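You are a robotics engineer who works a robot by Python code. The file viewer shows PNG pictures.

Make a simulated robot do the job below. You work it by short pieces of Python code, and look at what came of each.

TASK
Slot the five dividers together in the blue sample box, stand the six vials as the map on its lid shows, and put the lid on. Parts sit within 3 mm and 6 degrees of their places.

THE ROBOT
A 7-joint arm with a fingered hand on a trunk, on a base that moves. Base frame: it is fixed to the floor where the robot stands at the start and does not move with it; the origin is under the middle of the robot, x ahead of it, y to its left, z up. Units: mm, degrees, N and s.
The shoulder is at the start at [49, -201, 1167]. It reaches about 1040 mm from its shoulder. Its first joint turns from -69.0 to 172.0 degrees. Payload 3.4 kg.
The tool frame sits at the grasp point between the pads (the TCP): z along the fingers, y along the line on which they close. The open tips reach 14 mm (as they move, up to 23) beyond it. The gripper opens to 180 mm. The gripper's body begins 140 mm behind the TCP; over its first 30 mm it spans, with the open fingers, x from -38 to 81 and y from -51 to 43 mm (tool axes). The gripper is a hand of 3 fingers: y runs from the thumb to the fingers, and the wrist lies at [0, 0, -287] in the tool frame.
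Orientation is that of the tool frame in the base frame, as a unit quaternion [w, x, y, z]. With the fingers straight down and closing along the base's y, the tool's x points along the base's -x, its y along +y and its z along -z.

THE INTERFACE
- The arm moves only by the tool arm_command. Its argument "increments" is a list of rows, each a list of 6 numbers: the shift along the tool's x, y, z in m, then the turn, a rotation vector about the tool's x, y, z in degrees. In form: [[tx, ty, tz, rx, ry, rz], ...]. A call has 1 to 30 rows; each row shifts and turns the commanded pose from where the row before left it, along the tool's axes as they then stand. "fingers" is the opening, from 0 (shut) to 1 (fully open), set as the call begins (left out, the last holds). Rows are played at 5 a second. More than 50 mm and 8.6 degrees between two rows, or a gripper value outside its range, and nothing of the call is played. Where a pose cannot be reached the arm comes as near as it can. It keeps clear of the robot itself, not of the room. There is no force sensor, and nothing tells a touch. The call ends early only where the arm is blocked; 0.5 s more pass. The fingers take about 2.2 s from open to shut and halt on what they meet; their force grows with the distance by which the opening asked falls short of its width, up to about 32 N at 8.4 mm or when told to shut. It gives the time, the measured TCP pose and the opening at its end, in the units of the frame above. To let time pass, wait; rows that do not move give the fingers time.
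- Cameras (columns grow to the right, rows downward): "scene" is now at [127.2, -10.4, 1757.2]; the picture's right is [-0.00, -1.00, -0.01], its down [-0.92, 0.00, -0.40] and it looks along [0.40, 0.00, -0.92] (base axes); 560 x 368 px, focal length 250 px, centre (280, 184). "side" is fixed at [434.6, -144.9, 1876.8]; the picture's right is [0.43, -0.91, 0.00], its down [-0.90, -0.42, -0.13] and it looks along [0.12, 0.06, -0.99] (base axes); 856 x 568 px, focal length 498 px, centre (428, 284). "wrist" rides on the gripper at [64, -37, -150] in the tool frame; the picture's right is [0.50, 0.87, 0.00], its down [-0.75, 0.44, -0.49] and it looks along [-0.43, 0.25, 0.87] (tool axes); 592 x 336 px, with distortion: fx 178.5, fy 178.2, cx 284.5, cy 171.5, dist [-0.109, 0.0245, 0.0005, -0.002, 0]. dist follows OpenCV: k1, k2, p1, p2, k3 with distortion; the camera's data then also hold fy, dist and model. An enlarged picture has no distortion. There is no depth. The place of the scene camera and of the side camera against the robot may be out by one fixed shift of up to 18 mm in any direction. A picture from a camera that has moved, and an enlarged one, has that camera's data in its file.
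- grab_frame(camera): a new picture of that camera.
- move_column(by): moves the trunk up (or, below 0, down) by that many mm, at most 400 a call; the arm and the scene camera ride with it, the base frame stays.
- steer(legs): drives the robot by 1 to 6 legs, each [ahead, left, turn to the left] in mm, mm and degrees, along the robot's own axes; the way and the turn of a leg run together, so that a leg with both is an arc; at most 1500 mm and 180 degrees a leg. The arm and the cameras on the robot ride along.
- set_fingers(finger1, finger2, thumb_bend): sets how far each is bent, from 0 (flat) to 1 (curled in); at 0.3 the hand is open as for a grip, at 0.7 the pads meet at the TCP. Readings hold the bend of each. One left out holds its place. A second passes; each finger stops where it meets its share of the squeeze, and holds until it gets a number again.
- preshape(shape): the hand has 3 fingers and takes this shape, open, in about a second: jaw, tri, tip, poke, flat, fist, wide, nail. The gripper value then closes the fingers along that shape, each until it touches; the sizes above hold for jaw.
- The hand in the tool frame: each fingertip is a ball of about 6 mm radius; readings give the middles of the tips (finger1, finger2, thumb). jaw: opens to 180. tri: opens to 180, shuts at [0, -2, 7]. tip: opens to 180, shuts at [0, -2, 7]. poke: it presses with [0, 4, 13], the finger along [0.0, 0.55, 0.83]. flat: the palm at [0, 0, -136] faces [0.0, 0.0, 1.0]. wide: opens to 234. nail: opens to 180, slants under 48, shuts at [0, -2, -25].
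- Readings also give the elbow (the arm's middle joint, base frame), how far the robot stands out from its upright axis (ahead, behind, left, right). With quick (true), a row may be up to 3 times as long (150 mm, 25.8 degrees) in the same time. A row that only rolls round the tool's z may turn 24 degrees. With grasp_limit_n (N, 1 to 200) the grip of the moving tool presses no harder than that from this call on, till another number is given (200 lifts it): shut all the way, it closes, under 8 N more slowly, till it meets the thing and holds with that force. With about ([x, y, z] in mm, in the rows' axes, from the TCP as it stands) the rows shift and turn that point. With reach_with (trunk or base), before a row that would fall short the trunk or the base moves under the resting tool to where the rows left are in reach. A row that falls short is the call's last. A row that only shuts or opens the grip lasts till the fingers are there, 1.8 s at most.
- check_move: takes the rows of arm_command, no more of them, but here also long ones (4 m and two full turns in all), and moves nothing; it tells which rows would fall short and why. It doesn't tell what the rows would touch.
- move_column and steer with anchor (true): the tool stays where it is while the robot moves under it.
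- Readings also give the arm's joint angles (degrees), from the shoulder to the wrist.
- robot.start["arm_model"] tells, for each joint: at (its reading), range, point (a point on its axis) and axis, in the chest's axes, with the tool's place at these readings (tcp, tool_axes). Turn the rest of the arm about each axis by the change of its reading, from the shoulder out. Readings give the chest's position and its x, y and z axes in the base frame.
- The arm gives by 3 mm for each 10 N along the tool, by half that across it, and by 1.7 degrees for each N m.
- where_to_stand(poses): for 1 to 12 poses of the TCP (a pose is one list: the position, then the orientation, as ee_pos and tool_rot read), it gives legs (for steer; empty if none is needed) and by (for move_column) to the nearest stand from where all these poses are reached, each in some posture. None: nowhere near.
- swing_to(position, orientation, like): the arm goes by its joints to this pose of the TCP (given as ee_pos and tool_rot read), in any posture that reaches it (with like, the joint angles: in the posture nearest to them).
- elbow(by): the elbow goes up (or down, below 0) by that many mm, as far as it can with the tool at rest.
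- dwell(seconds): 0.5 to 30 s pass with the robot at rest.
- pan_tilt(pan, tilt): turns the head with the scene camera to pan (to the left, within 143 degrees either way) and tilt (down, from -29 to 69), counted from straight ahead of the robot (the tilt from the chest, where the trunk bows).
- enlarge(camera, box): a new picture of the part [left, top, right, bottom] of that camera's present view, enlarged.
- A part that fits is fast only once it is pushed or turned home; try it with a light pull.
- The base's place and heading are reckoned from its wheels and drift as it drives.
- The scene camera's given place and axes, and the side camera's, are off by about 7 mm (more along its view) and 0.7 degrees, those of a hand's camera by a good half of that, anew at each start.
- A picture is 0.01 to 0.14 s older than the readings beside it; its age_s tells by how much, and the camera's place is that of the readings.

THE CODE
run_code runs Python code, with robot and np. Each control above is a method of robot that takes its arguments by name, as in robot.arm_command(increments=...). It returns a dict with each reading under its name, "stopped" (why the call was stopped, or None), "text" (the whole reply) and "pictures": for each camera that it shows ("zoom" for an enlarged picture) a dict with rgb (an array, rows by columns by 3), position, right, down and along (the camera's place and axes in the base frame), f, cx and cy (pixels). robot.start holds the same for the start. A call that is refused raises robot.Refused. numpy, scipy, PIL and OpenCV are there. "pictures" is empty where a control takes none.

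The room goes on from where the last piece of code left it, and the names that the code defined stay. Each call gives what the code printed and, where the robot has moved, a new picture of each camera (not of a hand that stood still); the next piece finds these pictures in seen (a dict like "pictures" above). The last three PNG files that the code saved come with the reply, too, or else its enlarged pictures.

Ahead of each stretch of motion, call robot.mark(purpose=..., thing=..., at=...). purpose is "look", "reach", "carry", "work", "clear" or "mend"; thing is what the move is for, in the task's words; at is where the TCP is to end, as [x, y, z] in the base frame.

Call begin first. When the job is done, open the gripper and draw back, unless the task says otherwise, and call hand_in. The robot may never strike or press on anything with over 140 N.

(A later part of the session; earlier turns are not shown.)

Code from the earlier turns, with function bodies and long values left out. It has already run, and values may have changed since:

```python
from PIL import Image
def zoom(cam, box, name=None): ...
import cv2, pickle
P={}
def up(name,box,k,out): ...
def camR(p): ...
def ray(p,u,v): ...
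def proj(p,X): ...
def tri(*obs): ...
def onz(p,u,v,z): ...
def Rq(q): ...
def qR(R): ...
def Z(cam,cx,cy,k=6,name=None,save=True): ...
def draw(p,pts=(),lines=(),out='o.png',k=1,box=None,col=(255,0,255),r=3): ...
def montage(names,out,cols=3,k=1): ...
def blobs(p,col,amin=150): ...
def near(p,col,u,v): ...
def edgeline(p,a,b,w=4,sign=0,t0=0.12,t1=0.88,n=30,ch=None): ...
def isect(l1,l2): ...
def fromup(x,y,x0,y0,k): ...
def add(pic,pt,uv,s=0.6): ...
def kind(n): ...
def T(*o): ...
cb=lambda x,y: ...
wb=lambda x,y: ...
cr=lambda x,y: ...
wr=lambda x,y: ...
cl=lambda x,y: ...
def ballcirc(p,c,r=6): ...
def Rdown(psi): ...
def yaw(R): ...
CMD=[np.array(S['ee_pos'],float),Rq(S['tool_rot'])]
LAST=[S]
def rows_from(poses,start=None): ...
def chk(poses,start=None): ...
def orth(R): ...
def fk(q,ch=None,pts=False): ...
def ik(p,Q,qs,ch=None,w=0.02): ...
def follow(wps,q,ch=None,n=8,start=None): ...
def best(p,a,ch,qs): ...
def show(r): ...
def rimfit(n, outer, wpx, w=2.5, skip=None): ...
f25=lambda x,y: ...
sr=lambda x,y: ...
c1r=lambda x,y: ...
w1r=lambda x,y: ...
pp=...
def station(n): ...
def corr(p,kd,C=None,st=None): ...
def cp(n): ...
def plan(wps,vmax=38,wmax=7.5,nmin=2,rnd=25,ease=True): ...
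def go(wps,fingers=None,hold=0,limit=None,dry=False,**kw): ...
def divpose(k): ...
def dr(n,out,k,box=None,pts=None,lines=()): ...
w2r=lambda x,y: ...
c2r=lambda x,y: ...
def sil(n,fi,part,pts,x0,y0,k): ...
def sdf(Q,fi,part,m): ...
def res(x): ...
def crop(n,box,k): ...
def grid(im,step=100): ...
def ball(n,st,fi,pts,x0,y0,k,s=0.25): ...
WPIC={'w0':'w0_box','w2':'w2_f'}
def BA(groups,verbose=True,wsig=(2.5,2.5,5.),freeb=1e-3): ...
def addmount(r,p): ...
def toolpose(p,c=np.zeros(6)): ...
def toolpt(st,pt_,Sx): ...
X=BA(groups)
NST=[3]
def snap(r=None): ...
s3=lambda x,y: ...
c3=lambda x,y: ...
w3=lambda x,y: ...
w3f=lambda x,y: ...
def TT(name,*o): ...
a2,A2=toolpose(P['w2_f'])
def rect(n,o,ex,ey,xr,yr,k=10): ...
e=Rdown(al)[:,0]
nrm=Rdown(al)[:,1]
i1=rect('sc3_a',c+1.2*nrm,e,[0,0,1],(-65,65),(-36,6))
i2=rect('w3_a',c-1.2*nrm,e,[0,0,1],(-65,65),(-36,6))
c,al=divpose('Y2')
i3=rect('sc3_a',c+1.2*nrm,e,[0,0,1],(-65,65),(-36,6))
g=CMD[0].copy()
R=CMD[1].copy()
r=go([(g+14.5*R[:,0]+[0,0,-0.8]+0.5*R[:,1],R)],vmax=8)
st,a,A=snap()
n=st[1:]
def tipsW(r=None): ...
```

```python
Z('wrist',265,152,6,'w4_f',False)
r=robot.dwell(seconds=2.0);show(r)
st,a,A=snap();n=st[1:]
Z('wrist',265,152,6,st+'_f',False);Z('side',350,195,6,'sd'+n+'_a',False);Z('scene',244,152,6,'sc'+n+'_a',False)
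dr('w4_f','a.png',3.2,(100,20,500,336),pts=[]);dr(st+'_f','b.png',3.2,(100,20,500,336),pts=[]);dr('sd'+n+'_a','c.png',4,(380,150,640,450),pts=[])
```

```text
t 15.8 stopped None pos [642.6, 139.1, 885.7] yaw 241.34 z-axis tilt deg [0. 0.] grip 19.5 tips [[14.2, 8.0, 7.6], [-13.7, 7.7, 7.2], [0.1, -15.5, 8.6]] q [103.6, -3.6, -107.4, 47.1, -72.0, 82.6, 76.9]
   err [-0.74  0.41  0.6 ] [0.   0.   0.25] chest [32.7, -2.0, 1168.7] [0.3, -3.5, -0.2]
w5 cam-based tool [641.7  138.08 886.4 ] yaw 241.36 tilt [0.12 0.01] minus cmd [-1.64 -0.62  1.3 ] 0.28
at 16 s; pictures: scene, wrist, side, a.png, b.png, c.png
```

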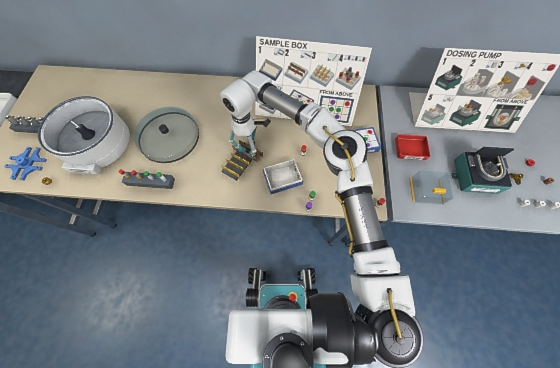

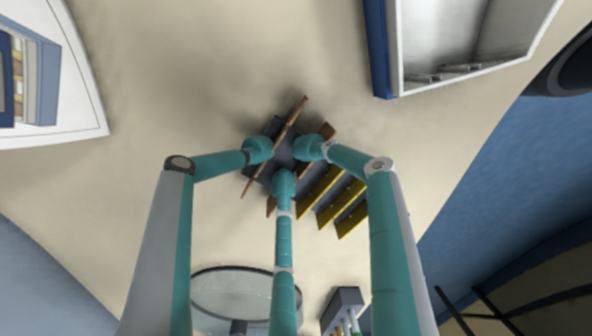

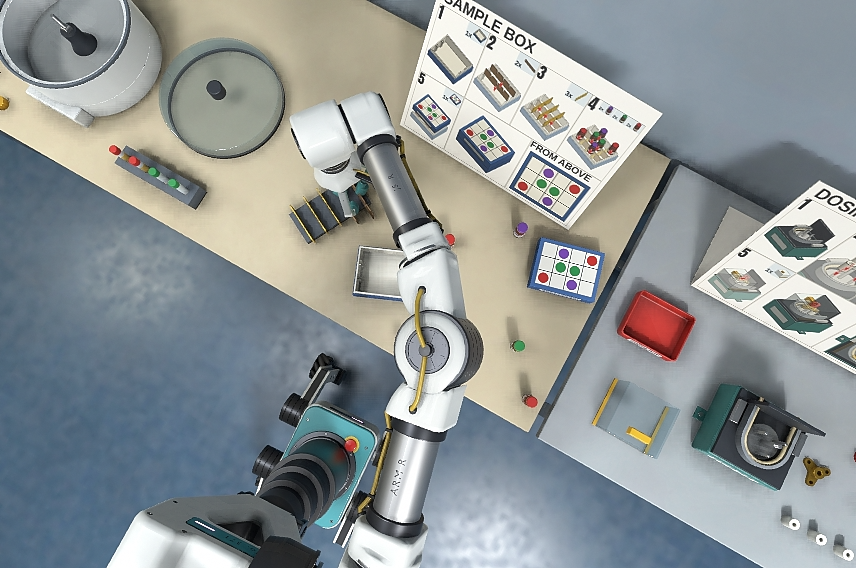

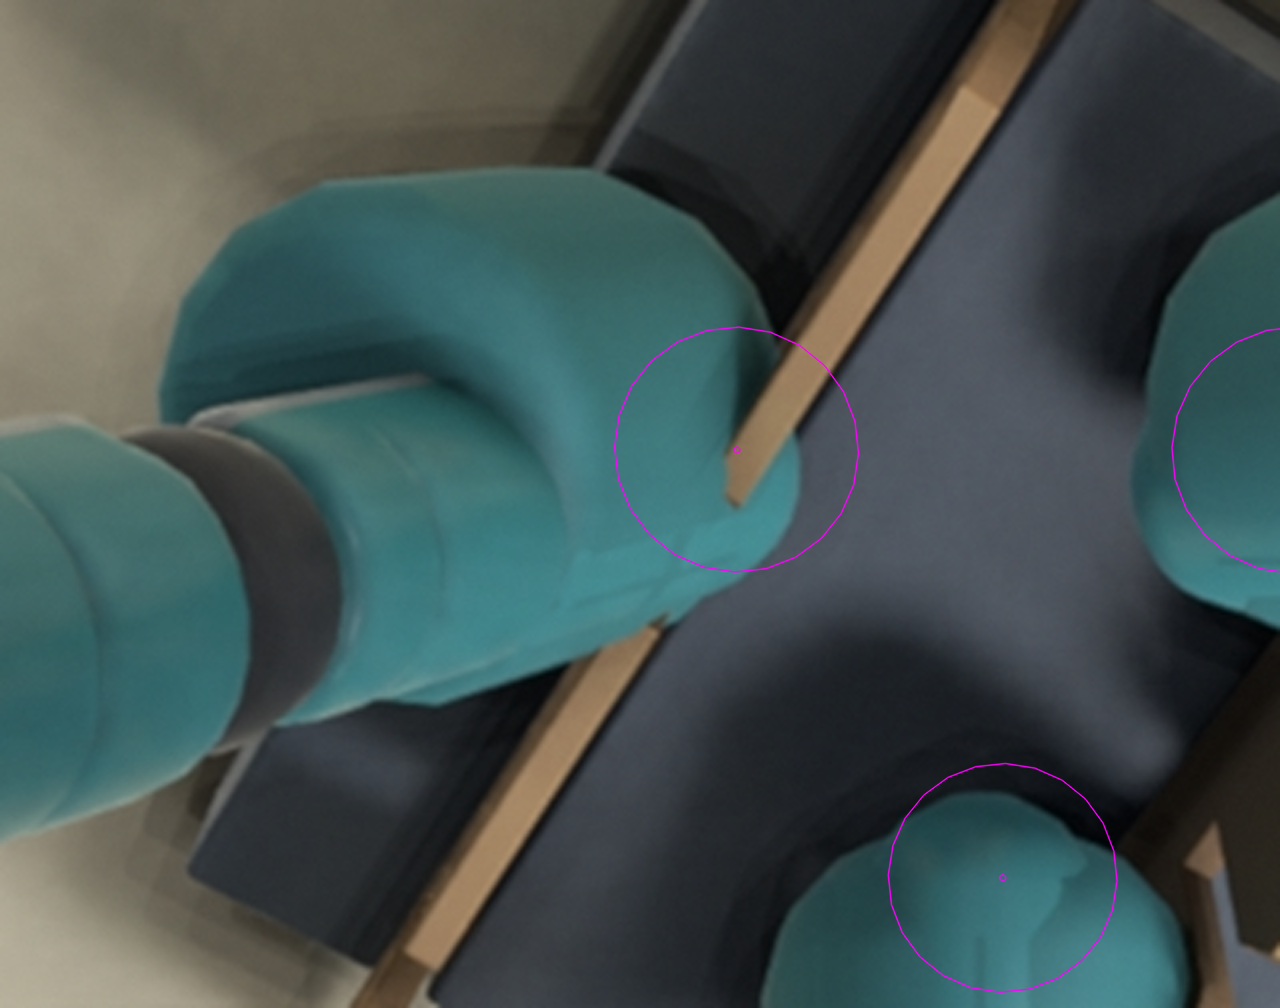

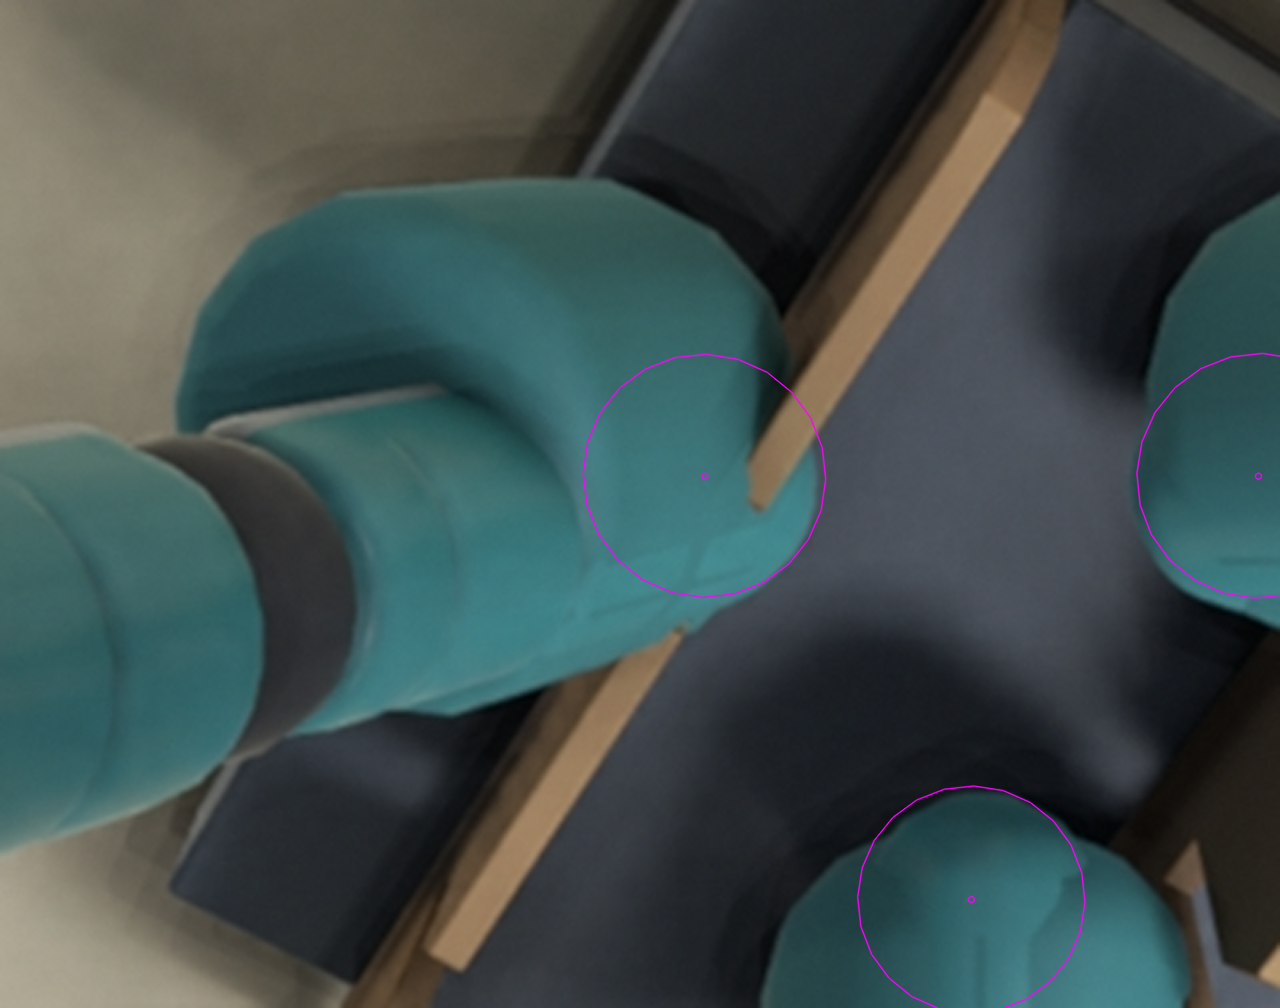

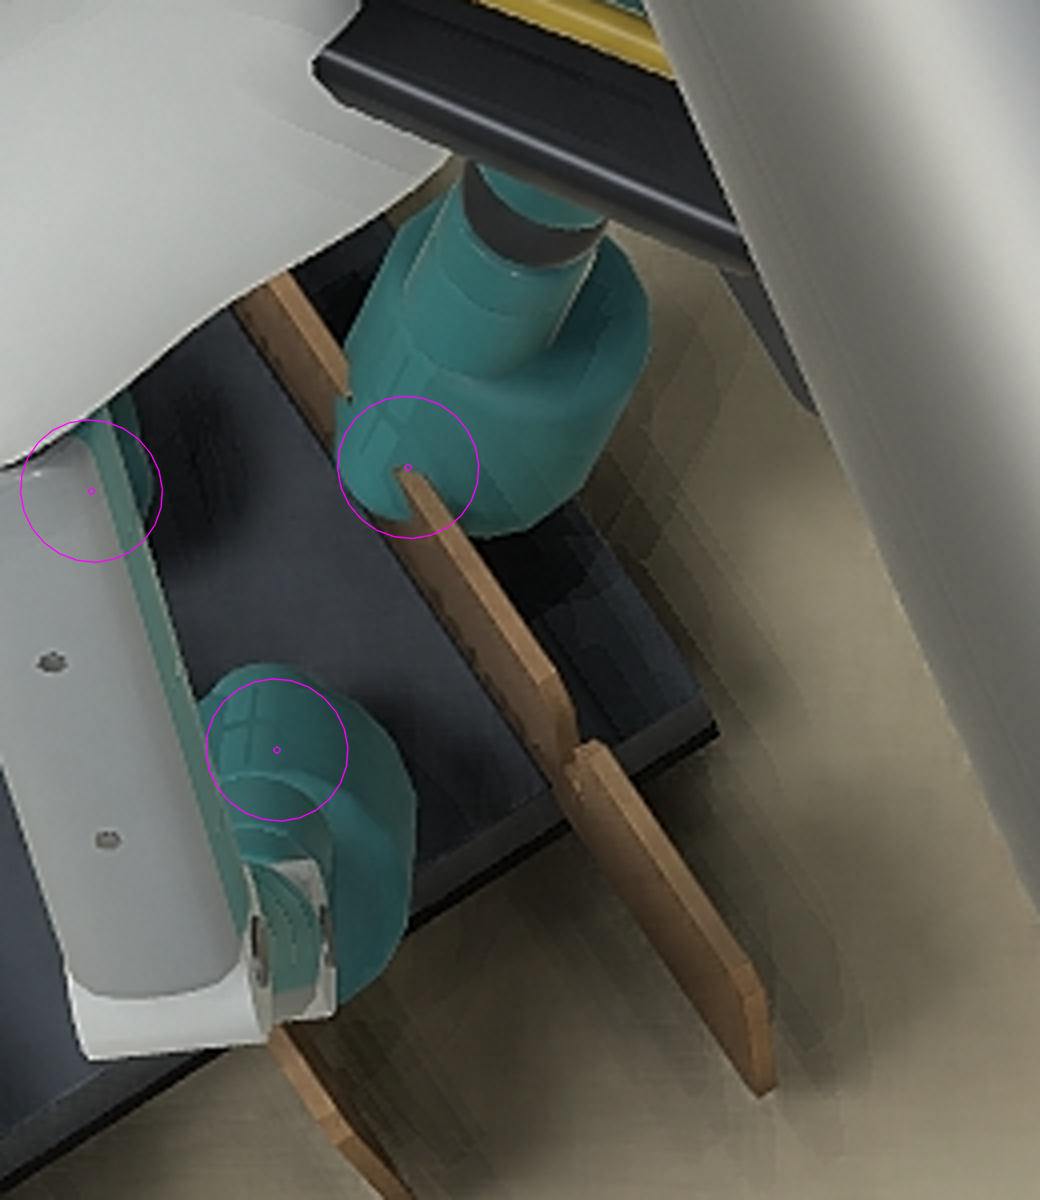

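```python
r=robot.dwell(seconds=8.0);show(r)
st,a,A=snap();n=st[1:]
Z('wrist',265,152,6,st+'_f',False);Z('side',350,195,6,'sd'+n+'_a',False);Z('scene',244,152,6,'sc'+n+'_a',False)
dr(st+'_f','b.png',3.2,(100,20,500,336),pts=[]);dr('sd'+n+'_a','c.png',4,(380,150,640,450),pts=[])
```

```text
t 23.8 stopped None pos [642.7, 139.3, 885.6] yaw 241.34 z-axis tilt deg [ 0.16 -0.04] grip 19.6 tips [[14.2, 8.0, 7.6], [-13.7, 7.7, 7.2], [-0.4, -15.7, 7.2]] q [103.6, -3.6, -107.4, 47.1, -72.0, 82.6, 76.9]
   err [-0.64  0.61  0.5 ] [-0.04 -0.16  0.25] chest [32.8, -1.9, 1168.7] [0.3, -3.5, -0.2]
w6 cam-based tool [641.78 138.18 886.3 ] yaw 241.37 tilt [0.12 0.01] minus cmd [-1.56 -0.52  1.2 ] 0.29
at 24 s; pictures: scene, wrist, side, b.png, c.png
```

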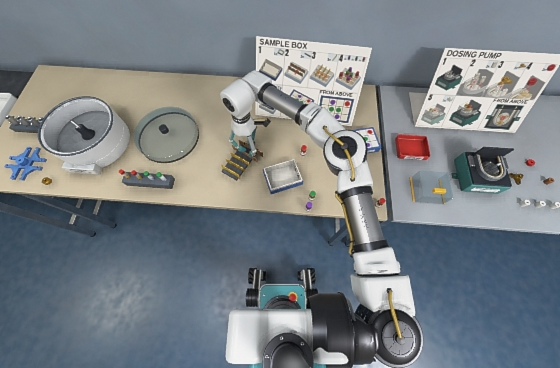

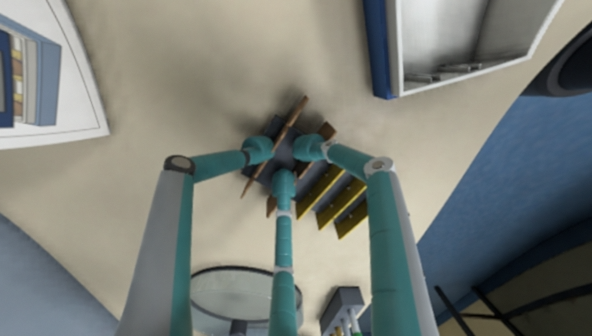

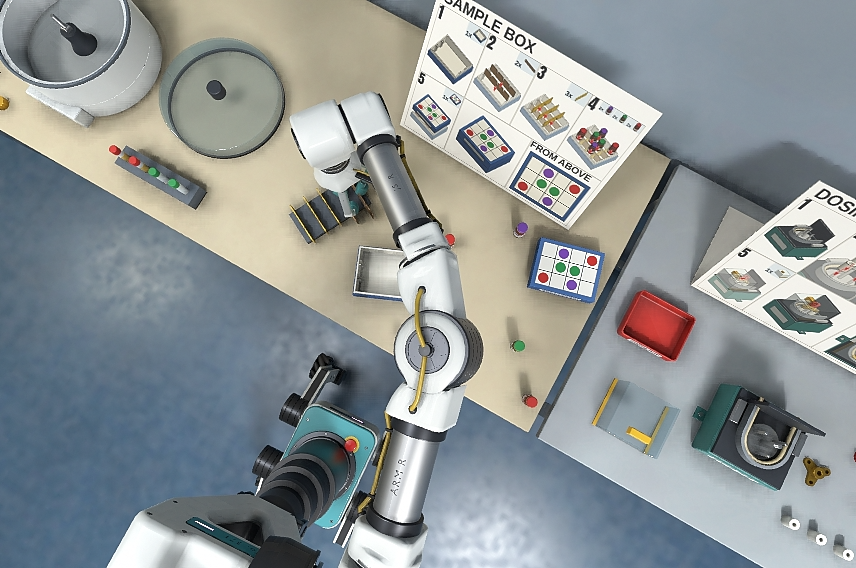

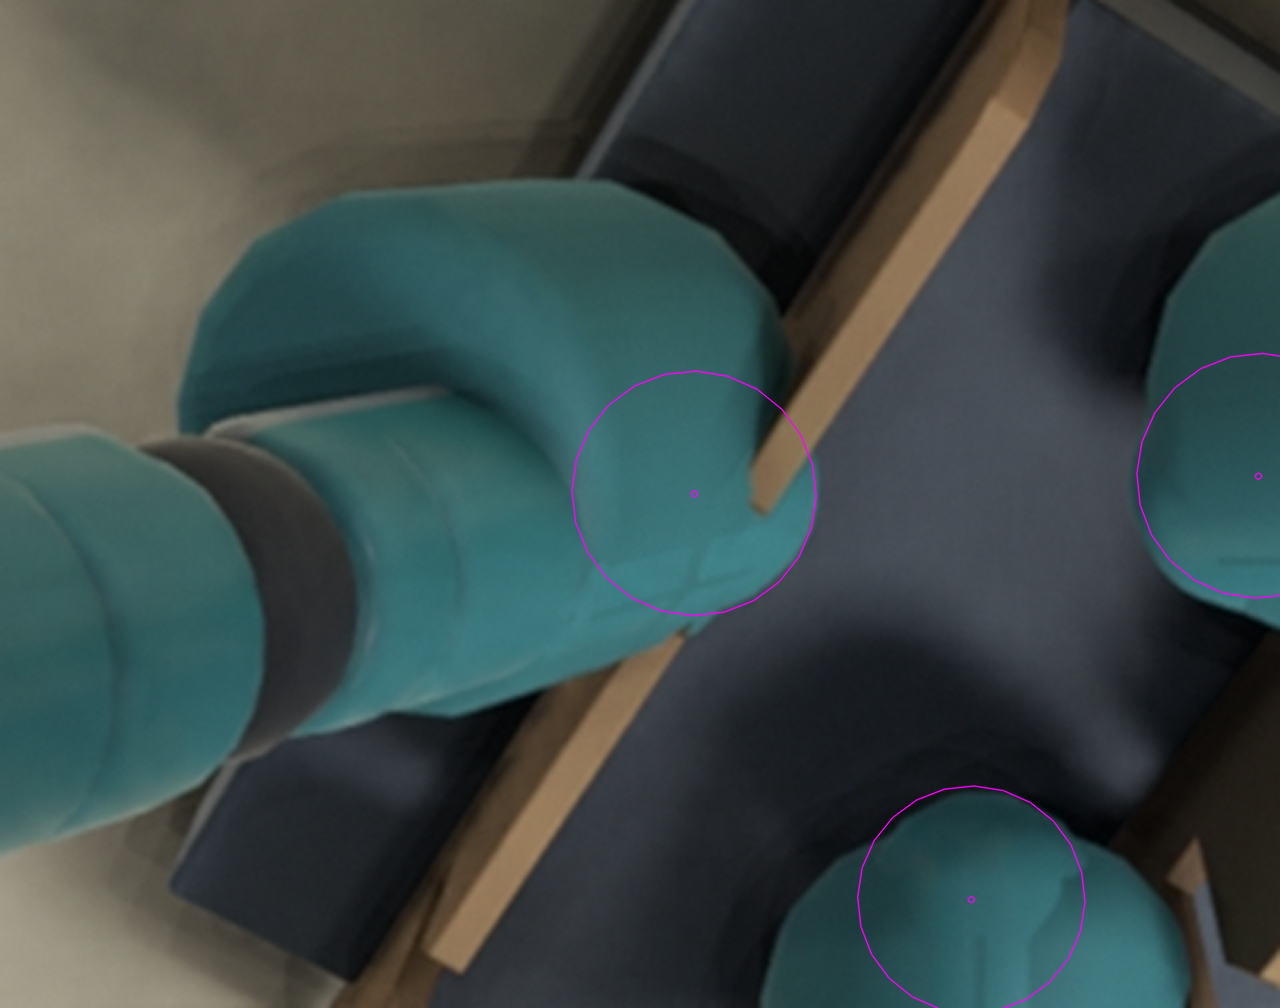

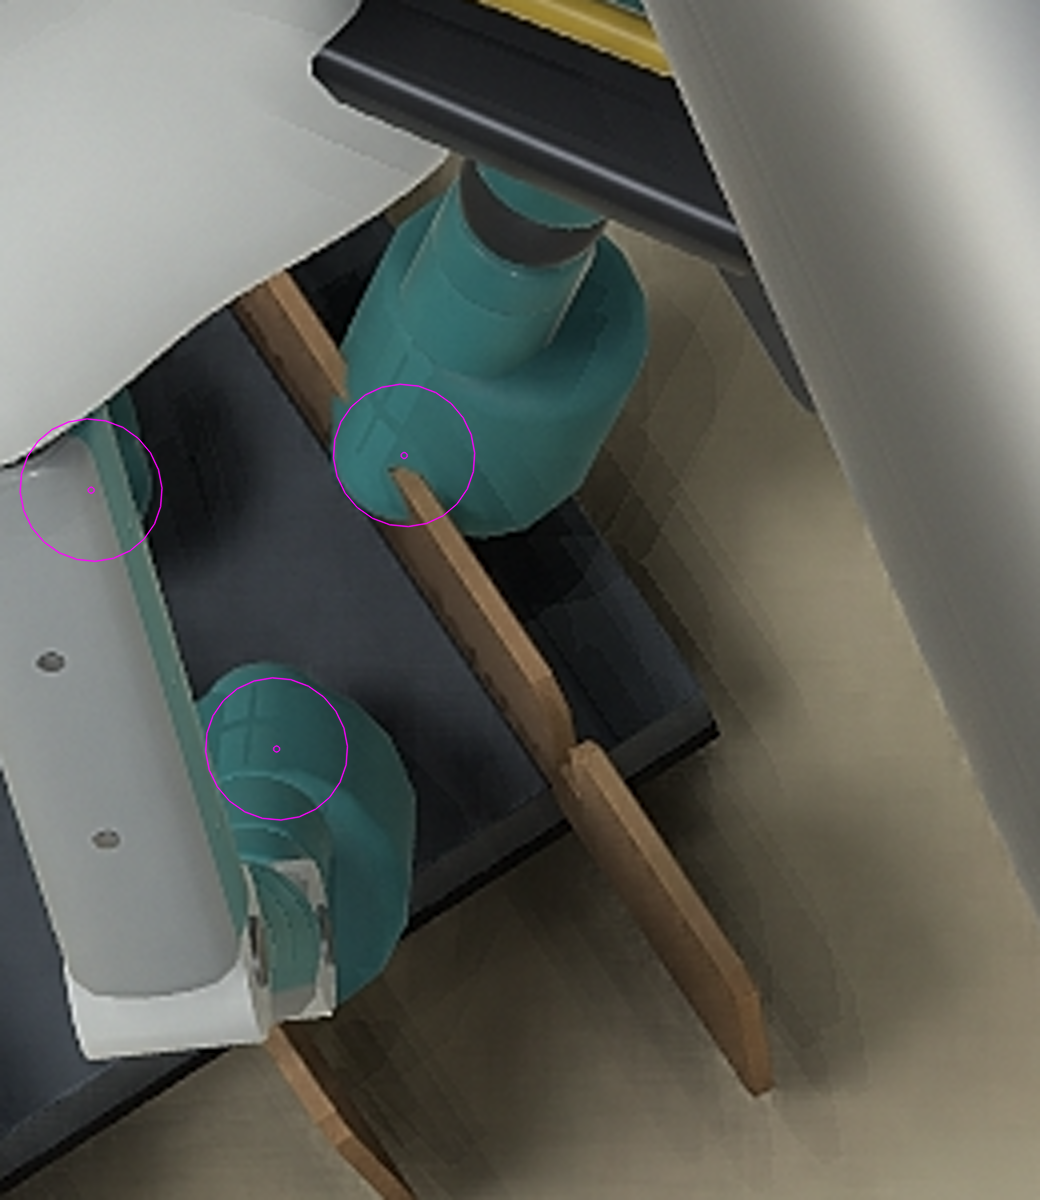

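```python
Z('wrist',290,160,2.4,'w6_a',False)
up('w6_a',(100,0,592,336),3,'a.png');up('sc6_a',(110,40,430,330),4,'b.png');Z('side',335,205,6,'sd6_b',False);up('sd6_b',(100,0,750,568),2,'c.png')
```

```text
at 24 s; pictures: a.png, b.png, c.png
```

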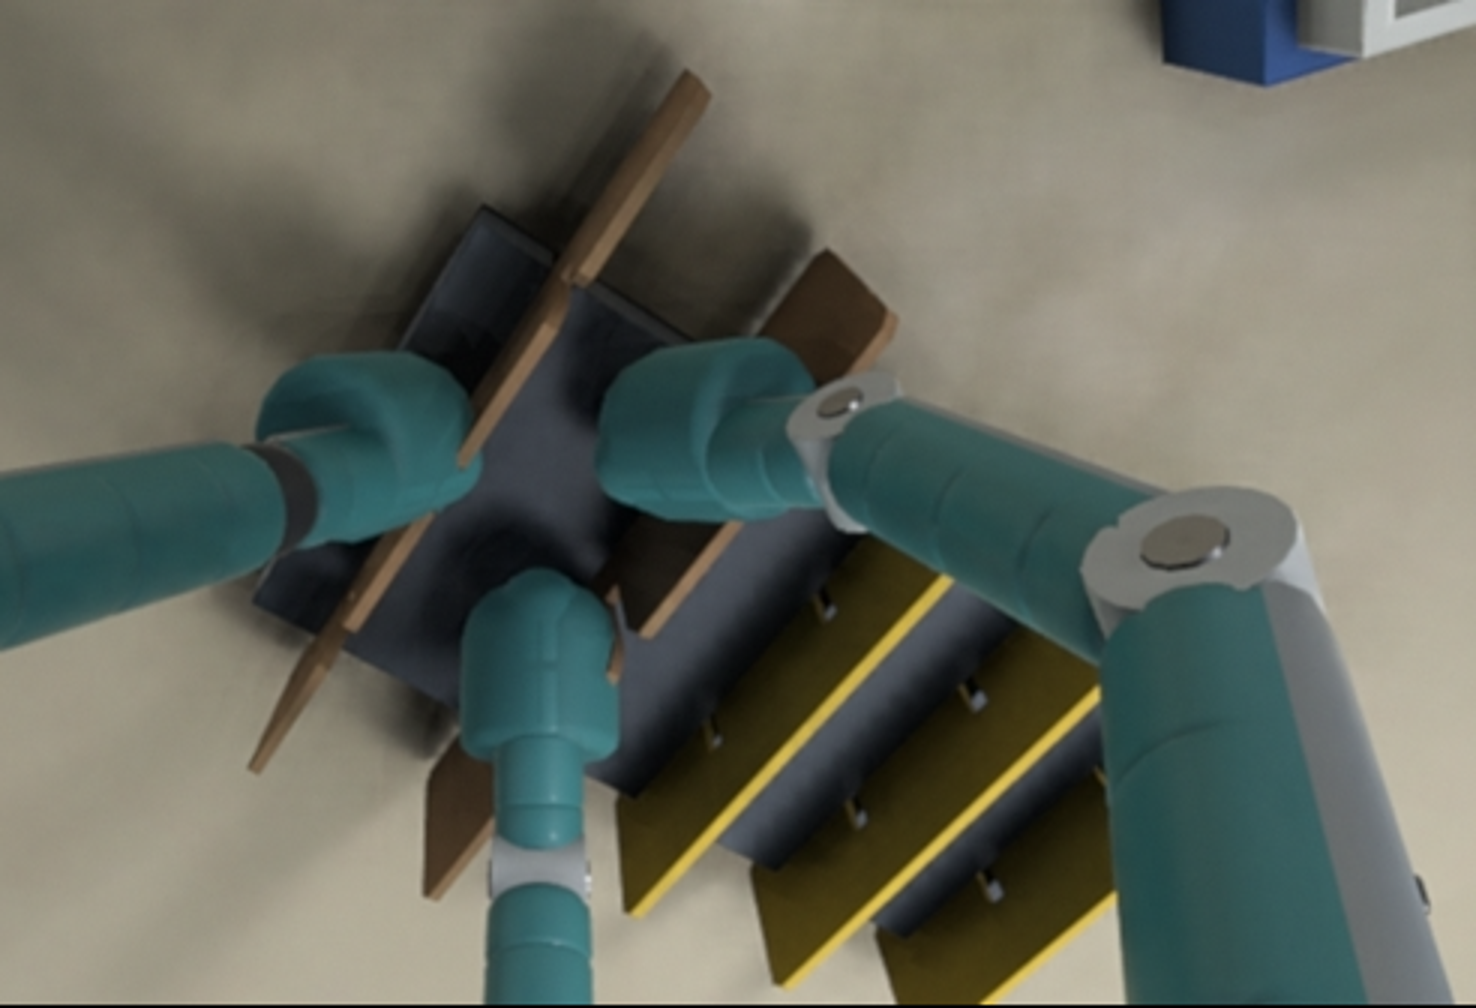

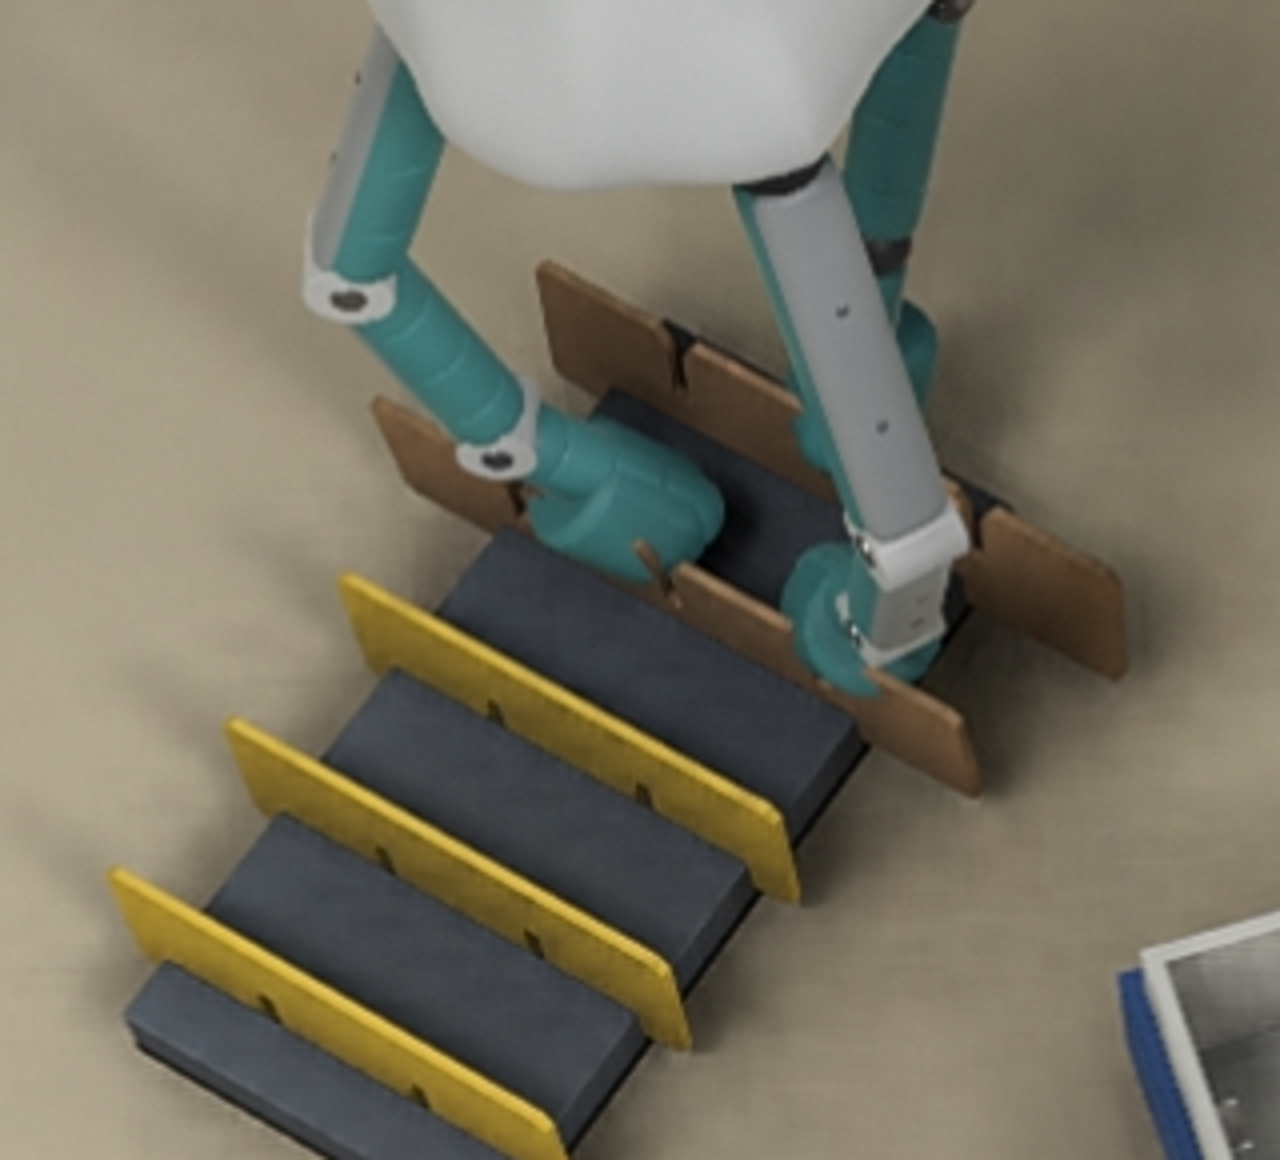

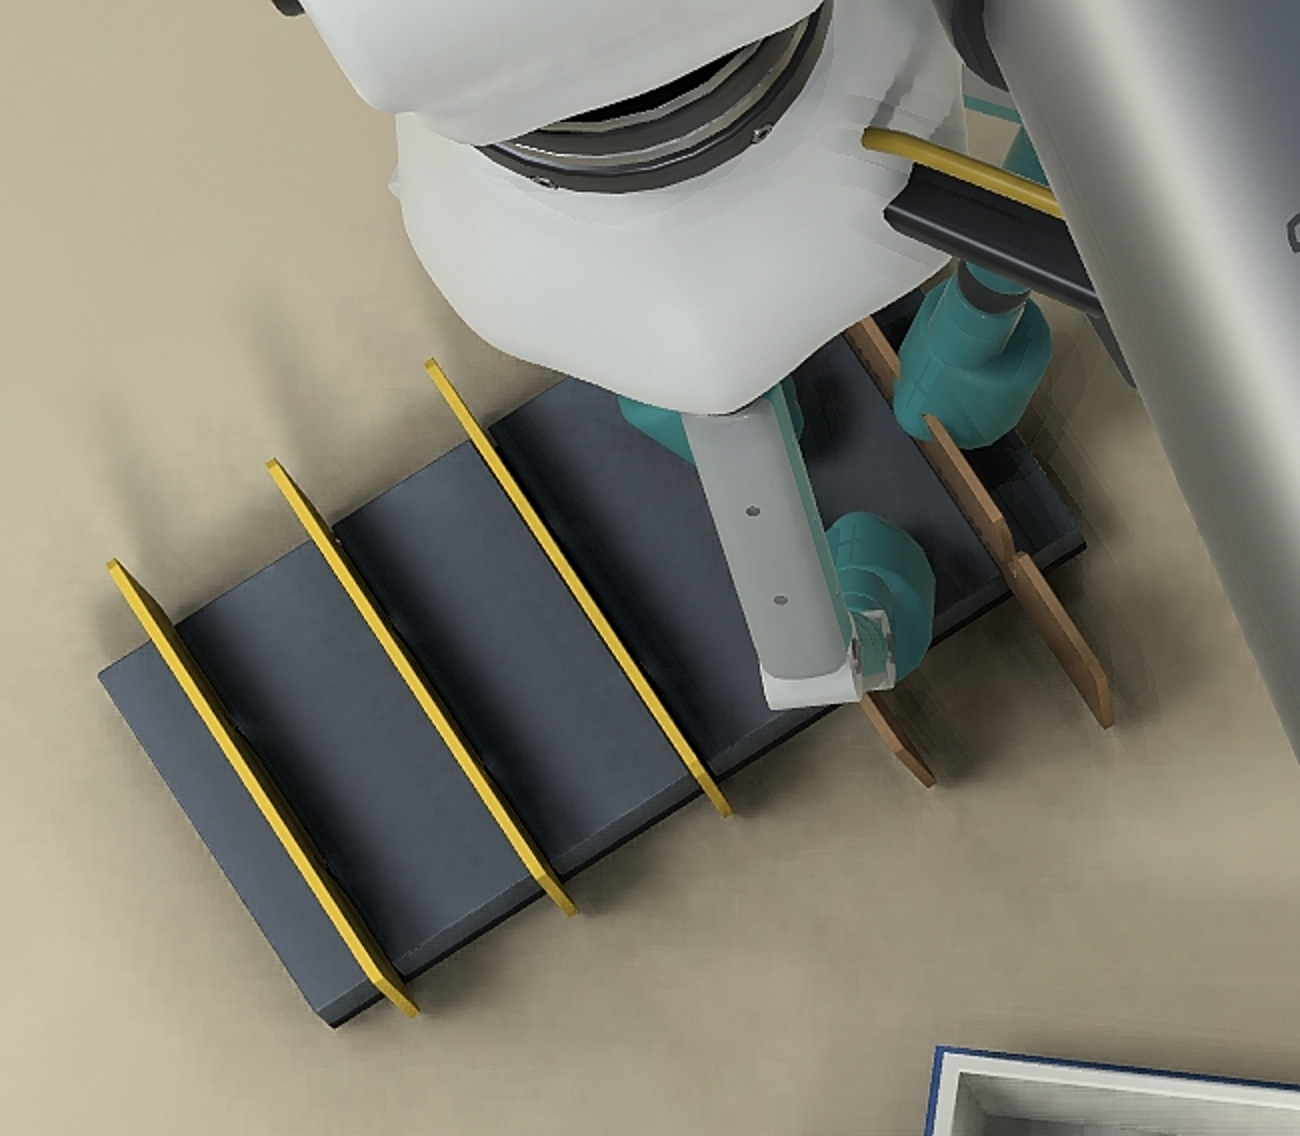

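```python
s6=lambda x,y:('sd6_b',fromup(x,y,100,0,2));c6=lambda x,y:('sc6_a',fromup(x,y,110,40,4));w6=lambda x,y:('w6_a',fromup(x,y,100,0,3))
a,A=toolpose(P['w6_full'])
TT('B2 near top',s6(1101,680),c6(1112,566),w6(705,93))
TT('B2 near bottom',s6(1107,723),c6(1118,674),w6(690,73))
TT('B2 far top',c6(547,263),w6(255,769))
TT('B1 near top',s6(899,748),c6(958,714),w6(892,319))
TT('B1 near bottom',s6(930,783),c6(976,792),w6(829,252))
TT('B1 far top',c6(381,399),w6(433,895))
TT('Y3 far top',s6(431,364),c6(348,576),w6(635,913))
TT('Y2 far top',s6(272,464),c6(235,720),w6(783,986))
TT('rack corner',s6(1080,526),w6(484,222))
print(T(s6(112,566),c6(117,871)),T(s6(381,974),c6(548,1116)))
```

```text
B2 near top [624.12  81.88 890.06] [1.4, 1.8, 0.9] tool [ 57.87 -11.47  -3.81]
B2 near bottom [622.78  83.46 858.22] [0.2, 1.0, 1.1] tool [57.17 -9.49 28.03]
B2 far top [684.91 180.35 886.17] [0.7, 0.7] tool [-57.68 -17.65   0.24]
B1 near top [598.68 107.32 887.22] [0.2, 0.7, 0.6] tool [47.74 23.05 -1.01]
B1 near bottom [600.45 106.79 857.31] [0.1, 0.8, 0.9] tool [47.39 21.29 28.9 ]
B1 far top [658.11 206.12 886.09] [0.8, 0.8] tool [-67.46  18.23   0.26]
Y3 far top [624.54 209.02 886.3 ] [0.4, 0.5, 0.8] tool [-53.91  49.08  -0.02]
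Y2 far top [597.56 225.37 886.41] [0.2, 0.4, 0.6] tool [-55.34  80.6   -0.19]
rack corner [649.76 100.04 871.26] [0.3, 0.3] tool [ 29.68 -25.25  15.05]
(array([570.28, 242.1 , 886.42]), [0.1, 0.1]) (array([526.86, 169.48, 886.35]), [0.5, 0.5])
at 24 s; pictures: none, as the robot has not moved
```

```python
g=CMD[0].copy();R=CMD[1].copy()
robot.mark(purpose='mend',thing='first brown divider',at=(g+R@[0,-4,7]).tolist())
r=go([(g+R@[0,-0.5,4],R),(g+R@[0,-4,7],R)],vmax=2.5,rnd=1,hold=1)
st,a,A=snap();n=st[1:]
Z('wrist',265,152,6,st+'_f',False);Z('side',350,195,6,'sd'+n+'_a',False);Z('scene',244,152,6,'sc'+n+'_a',False)
dr(st+'_f','b.png',3.2,(100,20,500,336),pts=[]);dr('sd'+n+'_a','c.png',4,(380,150,640,450),pts=[])
```

```text
t 25.3 stopped None pos [644.9, 137.8, 878.4] yaw 241.34 z-axis tilt deg [0. 0.] grip 20.6 tips [[14.2, 8.0, 7.6], [-13.7, 7.7, 7.2], [-0.5, -17.0, 6.7]] q [102.9, -3.7, -107.7, 46.1, -72.2, 82.2, 76.2]
   err [-1.94  1.04  0.3 ] [0.   0.   0.25] chest [32.5, -2.0, 1168.7] [0.3, -3.5, -0.2]
w7 cam-based tool [645.47 135.75 879.04] yaw 241.28 tilt [ 0.04 -0.04] minus cmd [-1.38 -1.01  0.94] 0.20
at 25 s; pictures: scene, wrist, side, b.png, c.png
```

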